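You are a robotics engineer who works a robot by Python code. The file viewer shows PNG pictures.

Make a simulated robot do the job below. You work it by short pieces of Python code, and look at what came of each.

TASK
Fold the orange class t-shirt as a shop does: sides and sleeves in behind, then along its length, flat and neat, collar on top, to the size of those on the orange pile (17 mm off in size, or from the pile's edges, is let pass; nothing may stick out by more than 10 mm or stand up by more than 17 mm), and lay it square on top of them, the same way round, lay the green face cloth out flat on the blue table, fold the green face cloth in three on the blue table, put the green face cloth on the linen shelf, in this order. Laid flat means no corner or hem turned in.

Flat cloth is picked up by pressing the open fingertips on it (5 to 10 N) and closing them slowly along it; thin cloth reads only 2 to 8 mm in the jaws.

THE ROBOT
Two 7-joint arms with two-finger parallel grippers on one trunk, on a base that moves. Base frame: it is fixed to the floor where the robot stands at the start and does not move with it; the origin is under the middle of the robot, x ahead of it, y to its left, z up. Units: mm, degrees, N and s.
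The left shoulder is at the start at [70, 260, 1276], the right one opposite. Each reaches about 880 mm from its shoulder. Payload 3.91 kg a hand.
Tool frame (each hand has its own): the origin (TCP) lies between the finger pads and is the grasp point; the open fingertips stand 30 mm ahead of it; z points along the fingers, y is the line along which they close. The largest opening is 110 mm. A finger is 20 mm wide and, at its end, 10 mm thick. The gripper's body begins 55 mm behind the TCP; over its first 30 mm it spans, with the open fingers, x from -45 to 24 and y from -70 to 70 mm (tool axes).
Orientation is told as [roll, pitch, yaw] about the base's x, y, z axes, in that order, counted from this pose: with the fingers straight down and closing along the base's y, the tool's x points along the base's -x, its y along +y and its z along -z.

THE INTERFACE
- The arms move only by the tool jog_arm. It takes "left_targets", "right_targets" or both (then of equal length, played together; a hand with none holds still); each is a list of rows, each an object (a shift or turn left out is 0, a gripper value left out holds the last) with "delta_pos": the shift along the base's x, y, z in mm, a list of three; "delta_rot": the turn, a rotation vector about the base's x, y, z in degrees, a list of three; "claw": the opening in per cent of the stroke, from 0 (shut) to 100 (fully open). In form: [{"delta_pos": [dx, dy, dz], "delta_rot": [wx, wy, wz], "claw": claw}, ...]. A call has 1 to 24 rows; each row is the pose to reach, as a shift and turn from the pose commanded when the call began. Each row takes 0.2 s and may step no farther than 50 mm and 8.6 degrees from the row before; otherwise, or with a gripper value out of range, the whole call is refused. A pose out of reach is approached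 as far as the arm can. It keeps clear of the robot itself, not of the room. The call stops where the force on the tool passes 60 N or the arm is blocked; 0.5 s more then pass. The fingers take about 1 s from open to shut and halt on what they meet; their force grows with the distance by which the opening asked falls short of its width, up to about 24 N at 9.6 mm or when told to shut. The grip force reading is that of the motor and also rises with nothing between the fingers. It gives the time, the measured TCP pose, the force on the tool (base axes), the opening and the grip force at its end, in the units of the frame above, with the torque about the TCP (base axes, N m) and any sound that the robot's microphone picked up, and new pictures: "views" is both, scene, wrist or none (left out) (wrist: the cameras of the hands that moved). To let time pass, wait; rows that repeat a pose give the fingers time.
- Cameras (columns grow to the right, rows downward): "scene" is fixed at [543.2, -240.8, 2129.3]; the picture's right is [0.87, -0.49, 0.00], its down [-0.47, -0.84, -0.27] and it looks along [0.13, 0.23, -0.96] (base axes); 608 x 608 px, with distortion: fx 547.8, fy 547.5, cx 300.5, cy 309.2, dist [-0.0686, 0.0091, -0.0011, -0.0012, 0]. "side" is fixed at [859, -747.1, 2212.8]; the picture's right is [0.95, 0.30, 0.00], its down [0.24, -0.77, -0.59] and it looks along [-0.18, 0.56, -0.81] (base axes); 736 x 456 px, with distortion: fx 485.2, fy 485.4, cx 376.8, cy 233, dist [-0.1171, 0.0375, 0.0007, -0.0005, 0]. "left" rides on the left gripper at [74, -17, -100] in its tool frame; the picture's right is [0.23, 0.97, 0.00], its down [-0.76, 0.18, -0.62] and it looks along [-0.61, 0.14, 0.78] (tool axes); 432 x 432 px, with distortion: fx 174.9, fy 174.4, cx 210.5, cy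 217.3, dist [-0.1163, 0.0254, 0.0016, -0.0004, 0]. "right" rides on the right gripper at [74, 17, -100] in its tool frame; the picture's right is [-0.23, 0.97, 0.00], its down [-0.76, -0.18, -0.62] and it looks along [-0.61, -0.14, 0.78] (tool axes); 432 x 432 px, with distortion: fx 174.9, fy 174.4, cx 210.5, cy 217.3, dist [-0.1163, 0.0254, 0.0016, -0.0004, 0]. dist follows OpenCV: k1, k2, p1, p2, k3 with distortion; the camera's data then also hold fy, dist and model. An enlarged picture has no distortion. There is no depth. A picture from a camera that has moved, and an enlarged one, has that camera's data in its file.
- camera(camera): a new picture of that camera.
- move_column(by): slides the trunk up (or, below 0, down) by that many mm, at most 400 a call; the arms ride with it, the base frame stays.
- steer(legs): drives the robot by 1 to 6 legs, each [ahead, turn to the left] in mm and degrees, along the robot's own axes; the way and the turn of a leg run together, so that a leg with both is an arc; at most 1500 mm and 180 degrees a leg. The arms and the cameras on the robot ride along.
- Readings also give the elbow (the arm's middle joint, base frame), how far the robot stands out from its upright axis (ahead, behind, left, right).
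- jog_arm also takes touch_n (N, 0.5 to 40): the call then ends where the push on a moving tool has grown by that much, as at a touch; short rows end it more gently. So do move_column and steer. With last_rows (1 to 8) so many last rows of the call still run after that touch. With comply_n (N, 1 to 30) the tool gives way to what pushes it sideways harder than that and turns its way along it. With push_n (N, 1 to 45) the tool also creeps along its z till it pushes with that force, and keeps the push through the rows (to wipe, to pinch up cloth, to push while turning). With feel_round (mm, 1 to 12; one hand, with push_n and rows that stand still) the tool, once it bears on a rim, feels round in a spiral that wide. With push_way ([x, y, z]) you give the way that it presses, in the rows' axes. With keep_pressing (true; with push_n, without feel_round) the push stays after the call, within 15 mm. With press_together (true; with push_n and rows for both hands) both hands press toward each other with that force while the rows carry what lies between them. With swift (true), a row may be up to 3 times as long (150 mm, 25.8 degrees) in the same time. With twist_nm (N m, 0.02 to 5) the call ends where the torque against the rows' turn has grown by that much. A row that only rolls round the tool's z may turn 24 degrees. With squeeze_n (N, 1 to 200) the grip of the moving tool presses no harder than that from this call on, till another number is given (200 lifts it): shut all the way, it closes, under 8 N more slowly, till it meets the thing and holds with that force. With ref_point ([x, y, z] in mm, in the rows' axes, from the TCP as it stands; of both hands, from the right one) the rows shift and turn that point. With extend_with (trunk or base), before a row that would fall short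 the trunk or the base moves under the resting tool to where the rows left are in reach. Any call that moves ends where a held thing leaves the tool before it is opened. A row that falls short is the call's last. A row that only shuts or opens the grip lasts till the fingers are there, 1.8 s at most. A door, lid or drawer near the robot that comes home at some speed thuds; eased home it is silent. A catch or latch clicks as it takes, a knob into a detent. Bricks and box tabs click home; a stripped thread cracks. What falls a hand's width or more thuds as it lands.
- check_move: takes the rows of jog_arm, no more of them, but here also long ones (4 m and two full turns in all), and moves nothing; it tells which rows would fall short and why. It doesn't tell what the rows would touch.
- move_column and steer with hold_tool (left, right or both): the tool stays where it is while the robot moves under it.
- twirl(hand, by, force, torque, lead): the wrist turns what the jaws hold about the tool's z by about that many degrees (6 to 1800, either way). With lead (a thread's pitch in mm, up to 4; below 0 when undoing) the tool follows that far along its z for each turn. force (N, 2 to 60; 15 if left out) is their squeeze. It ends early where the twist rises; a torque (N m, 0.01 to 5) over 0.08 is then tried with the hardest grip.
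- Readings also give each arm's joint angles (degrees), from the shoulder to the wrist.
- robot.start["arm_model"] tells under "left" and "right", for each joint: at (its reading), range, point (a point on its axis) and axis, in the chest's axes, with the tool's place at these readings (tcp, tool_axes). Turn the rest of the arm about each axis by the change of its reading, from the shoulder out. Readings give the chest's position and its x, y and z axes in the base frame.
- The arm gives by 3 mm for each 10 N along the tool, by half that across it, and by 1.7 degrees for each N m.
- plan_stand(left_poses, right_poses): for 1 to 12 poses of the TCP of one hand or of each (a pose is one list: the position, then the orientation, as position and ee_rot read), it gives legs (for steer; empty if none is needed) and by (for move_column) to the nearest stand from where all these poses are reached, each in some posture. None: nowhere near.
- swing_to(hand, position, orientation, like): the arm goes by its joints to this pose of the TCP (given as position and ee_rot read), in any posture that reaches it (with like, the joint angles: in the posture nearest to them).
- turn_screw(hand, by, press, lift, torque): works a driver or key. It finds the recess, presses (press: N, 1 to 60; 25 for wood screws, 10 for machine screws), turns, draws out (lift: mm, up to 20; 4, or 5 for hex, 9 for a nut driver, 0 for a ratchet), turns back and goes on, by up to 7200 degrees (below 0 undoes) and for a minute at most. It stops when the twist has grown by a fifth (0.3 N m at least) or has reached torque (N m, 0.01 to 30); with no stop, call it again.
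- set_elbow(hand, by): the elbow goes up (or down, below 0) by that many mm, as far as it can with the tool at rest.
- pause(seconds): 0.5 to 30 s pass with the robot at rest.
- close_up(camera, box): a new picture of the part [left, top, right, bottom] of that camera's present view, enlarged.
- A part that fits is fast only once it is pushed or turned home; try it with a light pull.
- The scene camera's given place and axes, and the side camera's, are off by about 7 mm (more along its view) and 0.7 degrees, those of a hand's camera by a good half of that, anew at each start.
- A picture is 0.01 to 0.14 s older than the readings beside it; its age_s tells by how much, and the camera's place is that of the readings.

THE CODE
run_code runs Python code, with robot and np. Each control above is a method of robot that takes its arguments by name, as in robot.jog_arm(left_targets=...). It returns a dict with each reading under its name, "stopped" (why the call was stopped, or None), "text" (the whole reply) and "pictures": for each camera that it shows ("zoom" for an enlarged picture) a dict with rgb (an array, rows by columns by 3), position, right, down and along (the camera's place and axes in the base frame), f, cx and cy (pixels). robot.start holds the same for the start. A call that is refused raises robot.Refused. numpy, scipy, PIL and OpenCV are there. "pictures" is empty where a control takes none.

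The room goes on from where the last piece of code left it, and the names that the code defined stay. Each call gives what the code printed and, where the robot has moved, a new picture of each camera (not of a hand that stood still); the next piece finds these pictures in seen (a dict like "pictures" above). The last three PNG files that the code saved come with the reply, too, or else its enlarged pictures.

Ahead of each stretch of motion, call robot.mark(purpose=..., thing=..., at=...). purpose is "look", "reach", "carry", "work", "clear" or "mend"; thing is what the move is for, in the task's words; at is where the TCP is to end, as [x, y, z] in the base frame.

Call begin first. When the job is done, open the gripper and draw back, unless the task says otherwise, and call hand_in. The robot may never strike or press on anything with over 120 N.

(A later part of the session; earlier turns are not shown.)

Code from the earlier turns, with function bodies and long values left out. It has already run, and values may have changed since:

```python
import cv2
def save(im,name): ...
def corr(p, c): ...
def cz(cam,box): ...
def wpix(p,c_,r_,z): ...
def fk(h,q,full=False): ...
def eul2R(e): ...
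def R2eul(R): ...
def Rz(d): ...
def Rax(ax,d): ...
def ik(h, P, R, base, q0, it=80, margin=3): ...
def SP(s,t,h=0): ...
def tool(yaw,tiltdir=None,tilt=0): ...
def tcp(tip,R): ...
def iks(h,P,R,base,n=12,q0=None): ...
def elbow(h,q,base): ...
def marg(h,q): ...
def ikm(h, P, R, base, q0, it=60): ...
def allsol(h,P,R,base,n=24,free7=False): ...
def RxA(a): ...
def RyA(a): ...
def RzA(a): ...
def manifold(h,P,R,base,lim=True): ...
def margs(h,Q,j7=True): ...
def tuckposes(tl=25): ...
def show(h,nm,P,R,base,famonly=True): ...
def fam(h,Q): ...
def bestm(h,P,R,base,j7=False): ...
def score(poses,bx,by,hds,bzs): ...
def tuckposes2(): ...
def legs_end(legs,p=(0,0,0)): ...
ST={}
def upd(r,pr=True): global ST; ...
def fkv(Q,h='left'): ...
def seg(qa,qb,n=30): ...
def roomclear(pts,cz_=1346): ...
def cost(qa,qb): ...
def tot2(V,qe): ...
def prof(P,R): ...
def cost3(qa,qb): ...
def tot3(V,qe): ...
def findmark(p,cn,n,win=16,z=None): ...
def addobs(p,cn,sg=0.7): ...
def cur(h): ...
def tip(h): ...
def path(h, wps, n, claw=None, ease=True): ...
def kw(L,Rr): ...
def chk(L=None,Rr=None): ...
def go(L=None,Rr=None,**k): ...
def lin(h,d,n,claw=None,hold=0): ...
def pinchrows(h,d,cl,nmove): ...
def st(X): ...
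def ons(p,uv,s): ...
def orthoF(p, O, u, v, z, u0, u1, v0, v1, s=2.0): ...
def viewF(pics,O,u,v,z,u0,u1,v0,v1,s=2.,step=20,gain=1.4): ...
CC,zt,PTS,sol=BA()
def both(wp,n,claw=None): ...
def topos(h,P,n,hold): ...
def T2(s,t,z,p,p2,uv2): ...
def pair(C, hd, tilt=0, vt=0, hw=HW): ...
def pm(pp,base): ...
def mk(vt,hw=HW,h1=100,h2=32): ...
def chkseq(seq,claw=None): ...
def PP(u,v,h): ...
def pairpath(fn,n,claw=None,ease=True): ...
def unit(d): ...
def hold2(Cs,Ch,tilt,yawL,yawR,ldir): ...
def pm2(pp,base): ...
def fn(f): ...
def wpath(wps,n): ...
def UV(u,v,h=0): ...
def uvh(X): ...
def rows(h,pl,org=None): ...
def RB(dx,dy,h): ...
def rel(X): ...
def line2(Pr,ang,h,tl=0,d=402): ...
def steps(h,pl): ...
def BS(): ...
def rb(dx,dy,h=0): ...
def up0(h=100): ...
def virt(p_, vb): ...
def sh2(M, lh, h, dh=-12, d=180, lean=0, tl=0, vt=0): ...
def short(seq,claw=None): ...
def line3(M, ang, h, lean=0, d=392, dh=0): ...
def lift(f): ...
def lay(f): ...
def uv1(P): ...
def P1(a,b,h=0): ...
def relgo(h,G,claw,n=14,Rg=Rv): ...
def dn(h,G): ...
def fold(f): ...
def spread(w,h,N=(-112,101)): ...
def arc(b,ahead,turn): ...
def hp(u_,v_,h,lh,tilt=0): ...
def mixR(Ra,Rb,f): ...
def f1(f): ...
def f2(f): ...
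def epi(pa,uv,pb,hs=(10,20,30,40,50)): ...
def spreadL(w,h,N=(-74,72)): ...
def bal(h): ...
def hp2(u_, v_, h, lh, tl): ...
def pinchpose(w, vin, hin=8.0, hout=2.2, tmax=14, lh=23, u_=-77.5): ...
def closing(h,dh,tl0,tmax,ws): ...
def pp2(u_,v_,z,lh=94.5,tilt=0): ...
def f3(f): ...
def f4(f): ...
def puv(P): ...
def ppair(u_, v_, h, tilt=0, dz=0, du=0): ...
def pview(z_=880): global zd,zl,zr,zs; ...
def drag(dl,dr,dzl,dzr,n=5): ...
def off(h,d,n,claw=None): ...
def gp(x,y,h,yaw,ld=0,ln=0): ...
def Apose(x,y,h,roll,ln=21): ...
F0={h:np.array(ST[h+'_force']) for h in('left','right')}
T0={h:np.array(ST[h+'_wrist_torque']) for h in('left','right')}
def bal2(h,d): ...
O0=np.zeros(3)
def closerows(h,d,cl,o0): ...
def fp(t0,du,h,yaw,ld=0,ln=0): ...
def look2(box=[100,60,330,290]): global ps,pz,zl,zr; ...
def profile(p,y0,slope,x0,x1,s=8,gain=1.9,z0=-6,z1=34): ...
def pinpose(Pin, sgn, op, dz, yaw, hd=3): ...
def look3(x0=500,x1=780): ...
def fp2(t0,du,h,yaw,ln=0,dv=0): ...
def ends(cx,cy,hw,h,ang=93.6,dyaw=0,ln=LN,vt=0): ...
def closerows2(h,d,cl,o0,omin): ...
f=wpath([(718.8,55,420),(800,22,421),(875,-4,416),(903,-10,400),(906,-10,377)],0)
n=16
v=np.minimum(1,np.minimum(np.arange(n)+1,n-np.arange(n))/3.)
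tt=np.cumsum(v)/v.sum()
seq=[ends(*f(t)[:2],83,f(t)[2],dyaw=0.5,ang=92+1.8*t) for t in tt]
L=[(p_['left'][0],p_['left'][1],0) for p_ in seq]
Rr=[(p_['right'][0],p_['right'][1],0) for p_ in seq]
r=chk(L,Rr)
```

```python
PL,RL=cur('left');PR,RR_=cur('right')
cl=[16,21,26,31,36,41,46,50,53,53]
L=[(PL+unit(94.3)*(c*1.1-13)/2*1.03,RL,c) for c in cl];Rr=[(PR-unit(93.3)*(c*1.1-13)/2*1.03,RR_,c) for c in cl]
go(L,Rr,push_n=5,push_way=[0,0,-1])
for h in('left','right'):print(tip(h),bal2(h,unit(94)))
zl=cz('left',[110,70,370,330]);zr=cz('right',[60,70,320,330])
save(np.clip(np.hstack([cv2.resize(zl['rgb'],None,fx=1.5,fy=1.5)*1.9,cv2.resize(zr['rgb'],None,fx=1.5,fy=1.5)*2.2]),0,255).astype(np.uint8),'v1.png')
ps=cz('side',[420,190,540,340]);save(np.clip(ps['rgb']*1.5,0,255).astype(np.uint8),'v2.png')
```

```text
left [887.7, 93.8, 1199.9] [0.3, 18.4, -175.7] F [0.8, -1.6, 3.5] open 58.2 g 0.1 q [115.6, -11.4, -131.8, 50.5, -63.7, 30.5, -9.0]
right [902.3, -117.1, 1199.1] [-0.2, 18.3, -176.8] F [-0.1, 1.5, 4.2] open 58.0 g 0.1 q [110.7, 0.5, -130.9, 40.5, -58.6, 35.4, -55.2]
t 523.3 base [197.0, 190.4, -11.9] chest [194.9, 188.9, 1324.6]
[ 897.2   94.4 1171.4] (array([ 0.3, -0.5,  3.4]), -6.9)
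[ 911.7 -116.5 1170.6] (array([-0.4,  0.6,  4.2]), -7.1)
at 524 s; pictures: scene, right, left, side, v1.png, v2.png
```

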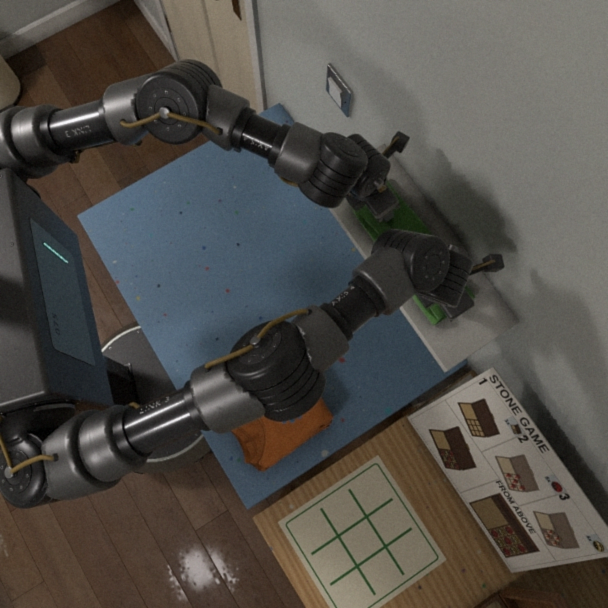

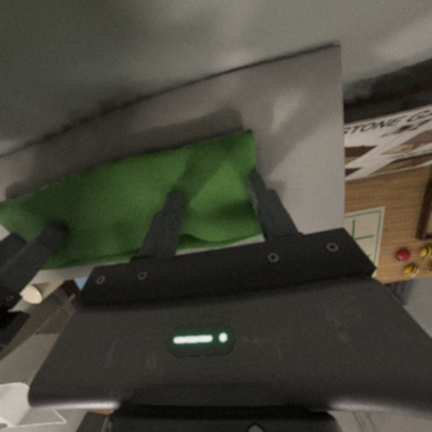

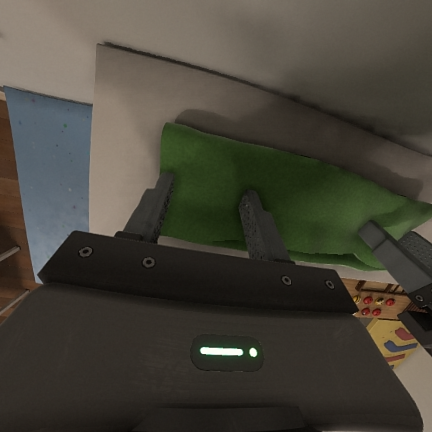

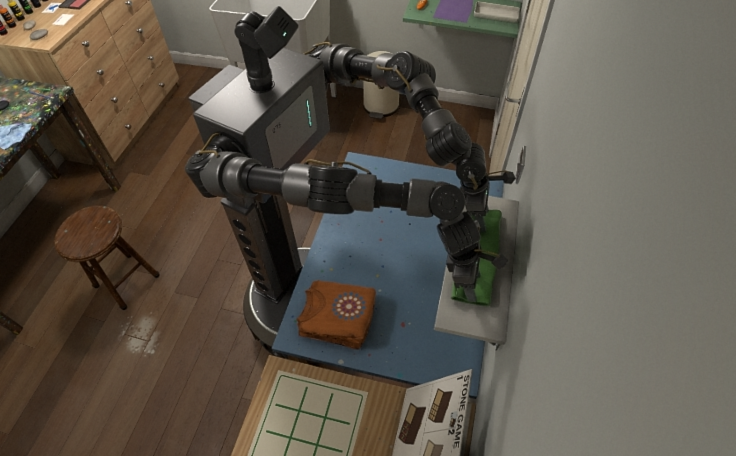

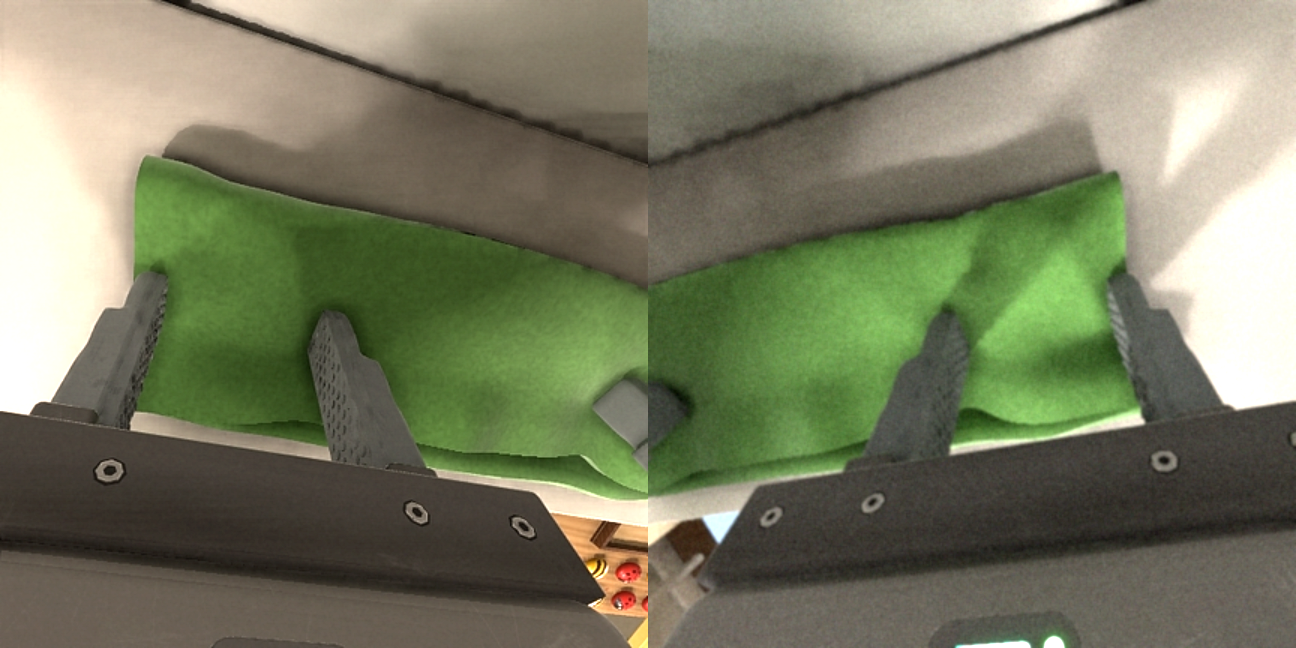

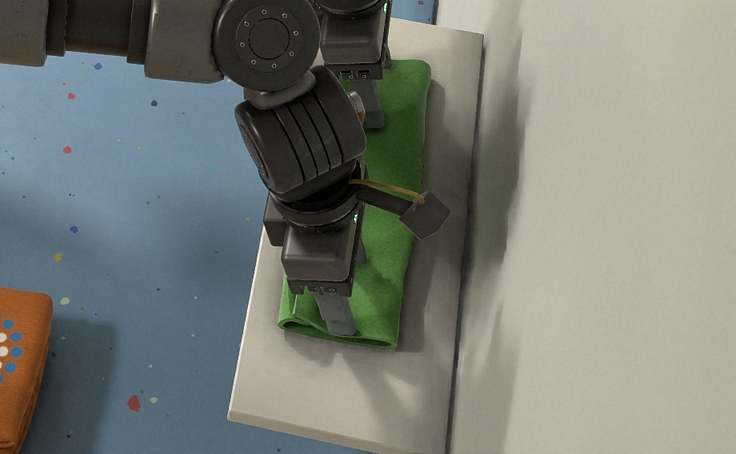

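```python
robot.mark(purpose='clear',thing='green face cloth',at=[640,215,1270])
L=path('left',[gp(894,95,400,184,184,18),gp(840,115,445,184,184,16),gp(650,215,440,180,180,8)],16,claw=(53,80))
Rr=path('right',[gp(909,-117,400,183,183,18),gp(855,-115,445,183,183,16),gp(660,-60,440,178,178,8)],16,claw=(53,80))
for i in range(4):L[i]=(L[i][0],L[i][1],53);Rr[i]=(Rr[i][0],Rr[i][1],53)
print(steps('left',L),steps('right',Rr))
r=chk(L,Rr)
if 'every row' in r['text']:
    go(L,Rr)
    upd(robot.pause(seconds=1.5),pr=False)
    pz=cz('scene',[320,150,510,350])
    save(viewF([pz],O0,unit(0),unit(-90),1170,800,1020,-210,250,s=2.4,step=20,gain=1.6),'v1.png')
    ps=cz('side',[420,190,540,340]);save(np.clip(ps['rgb']*1.5,0,255).astype(np.uint8),'v2.png')
    ps3=cz('side',[285,270,390,360]);save(np.clip(ps3['rgb']*1.5,0,255).astype(np.uint8),'v3.png')
```

```text
(np.float64(24.9), np.float64(0.9)) (np.float64(23.6), np.float64(1.0))
every row is in reach
left [646.8, 215.4, 1269.0] [-0.3, 7.5, -179.9] F [0.8, -0.7, -0.2] open 87.6 g 0.1 q [135.5, 17.1, -107.4, 119.7, -68.7, 29.2, 23.9]
right [656.5, -60.9, 1268.2] [0.0, 7.9, 177.9] F [0.2, 0.3, 0.0] open 88.2 g 0.0 q [131.6, 21.0, -111.2, 108.2, -70.8, 27.4, -13.4]
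t 527.2 base [197.0, 190.4, -11.9] chest [196.0, 188.4, 1324.6]
at 529 s; pictures: scene, right, left, side, v1.png, v2.png, v3.png
```

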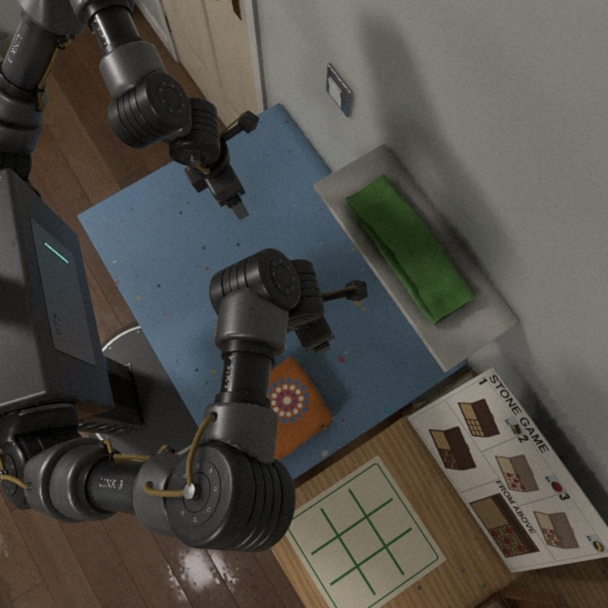

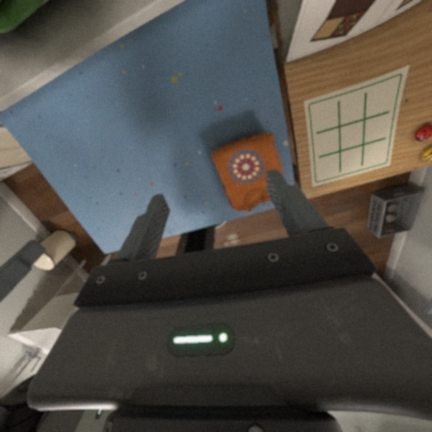

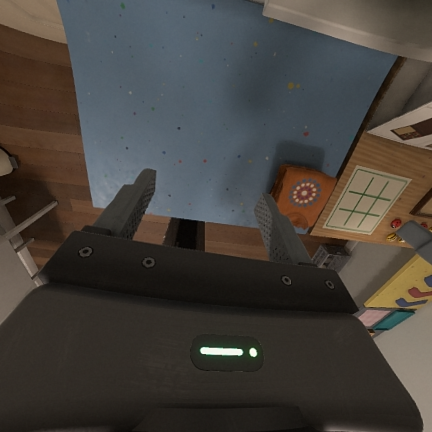

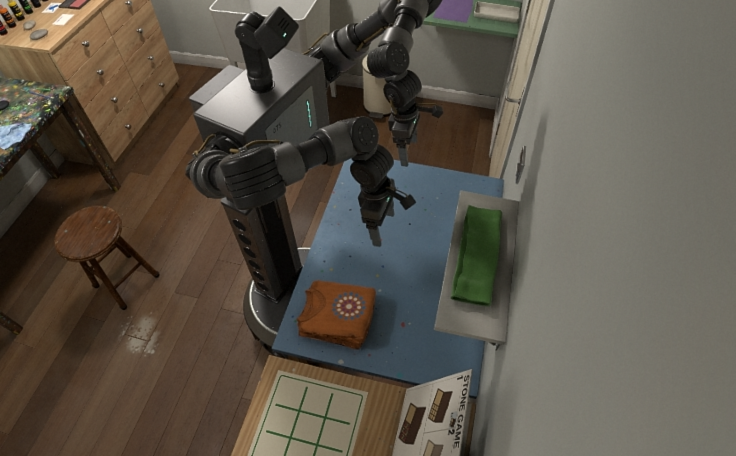

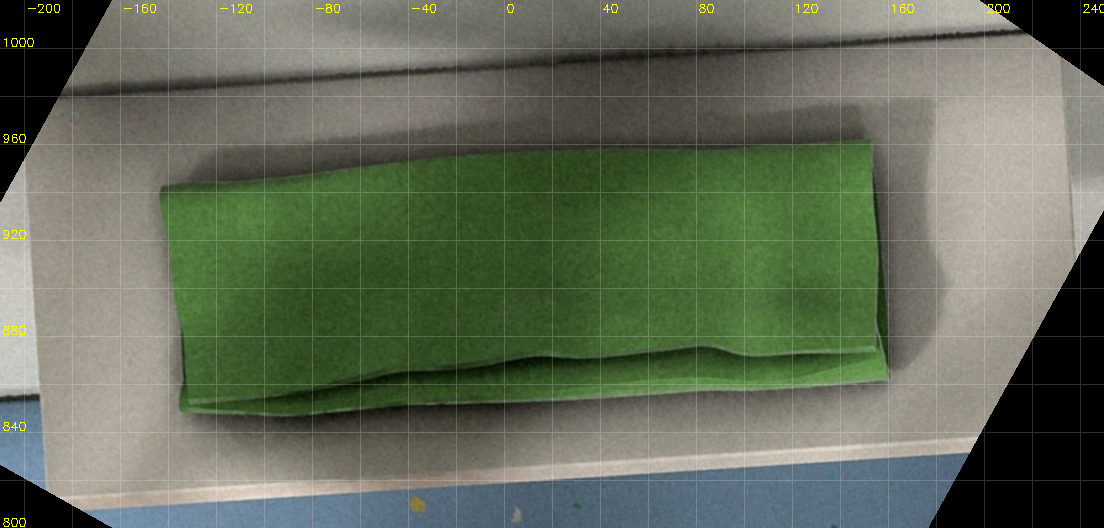

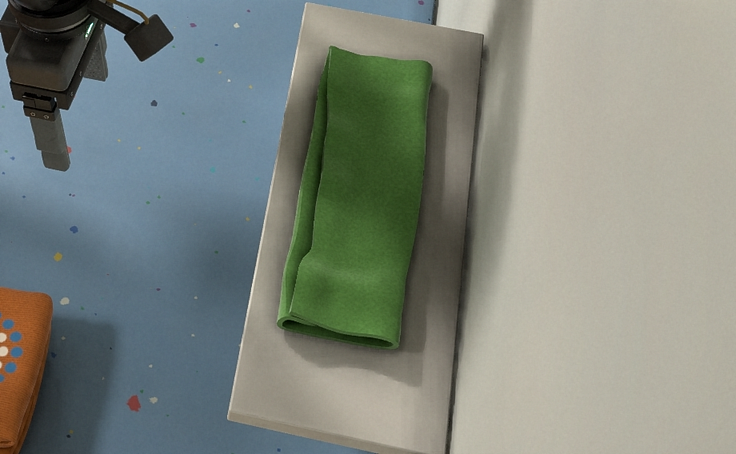

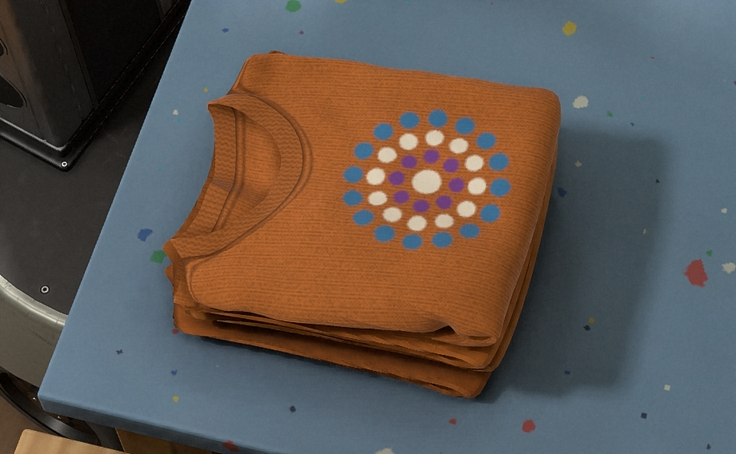

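Request:
hand_in()

```text
Handed in.
```

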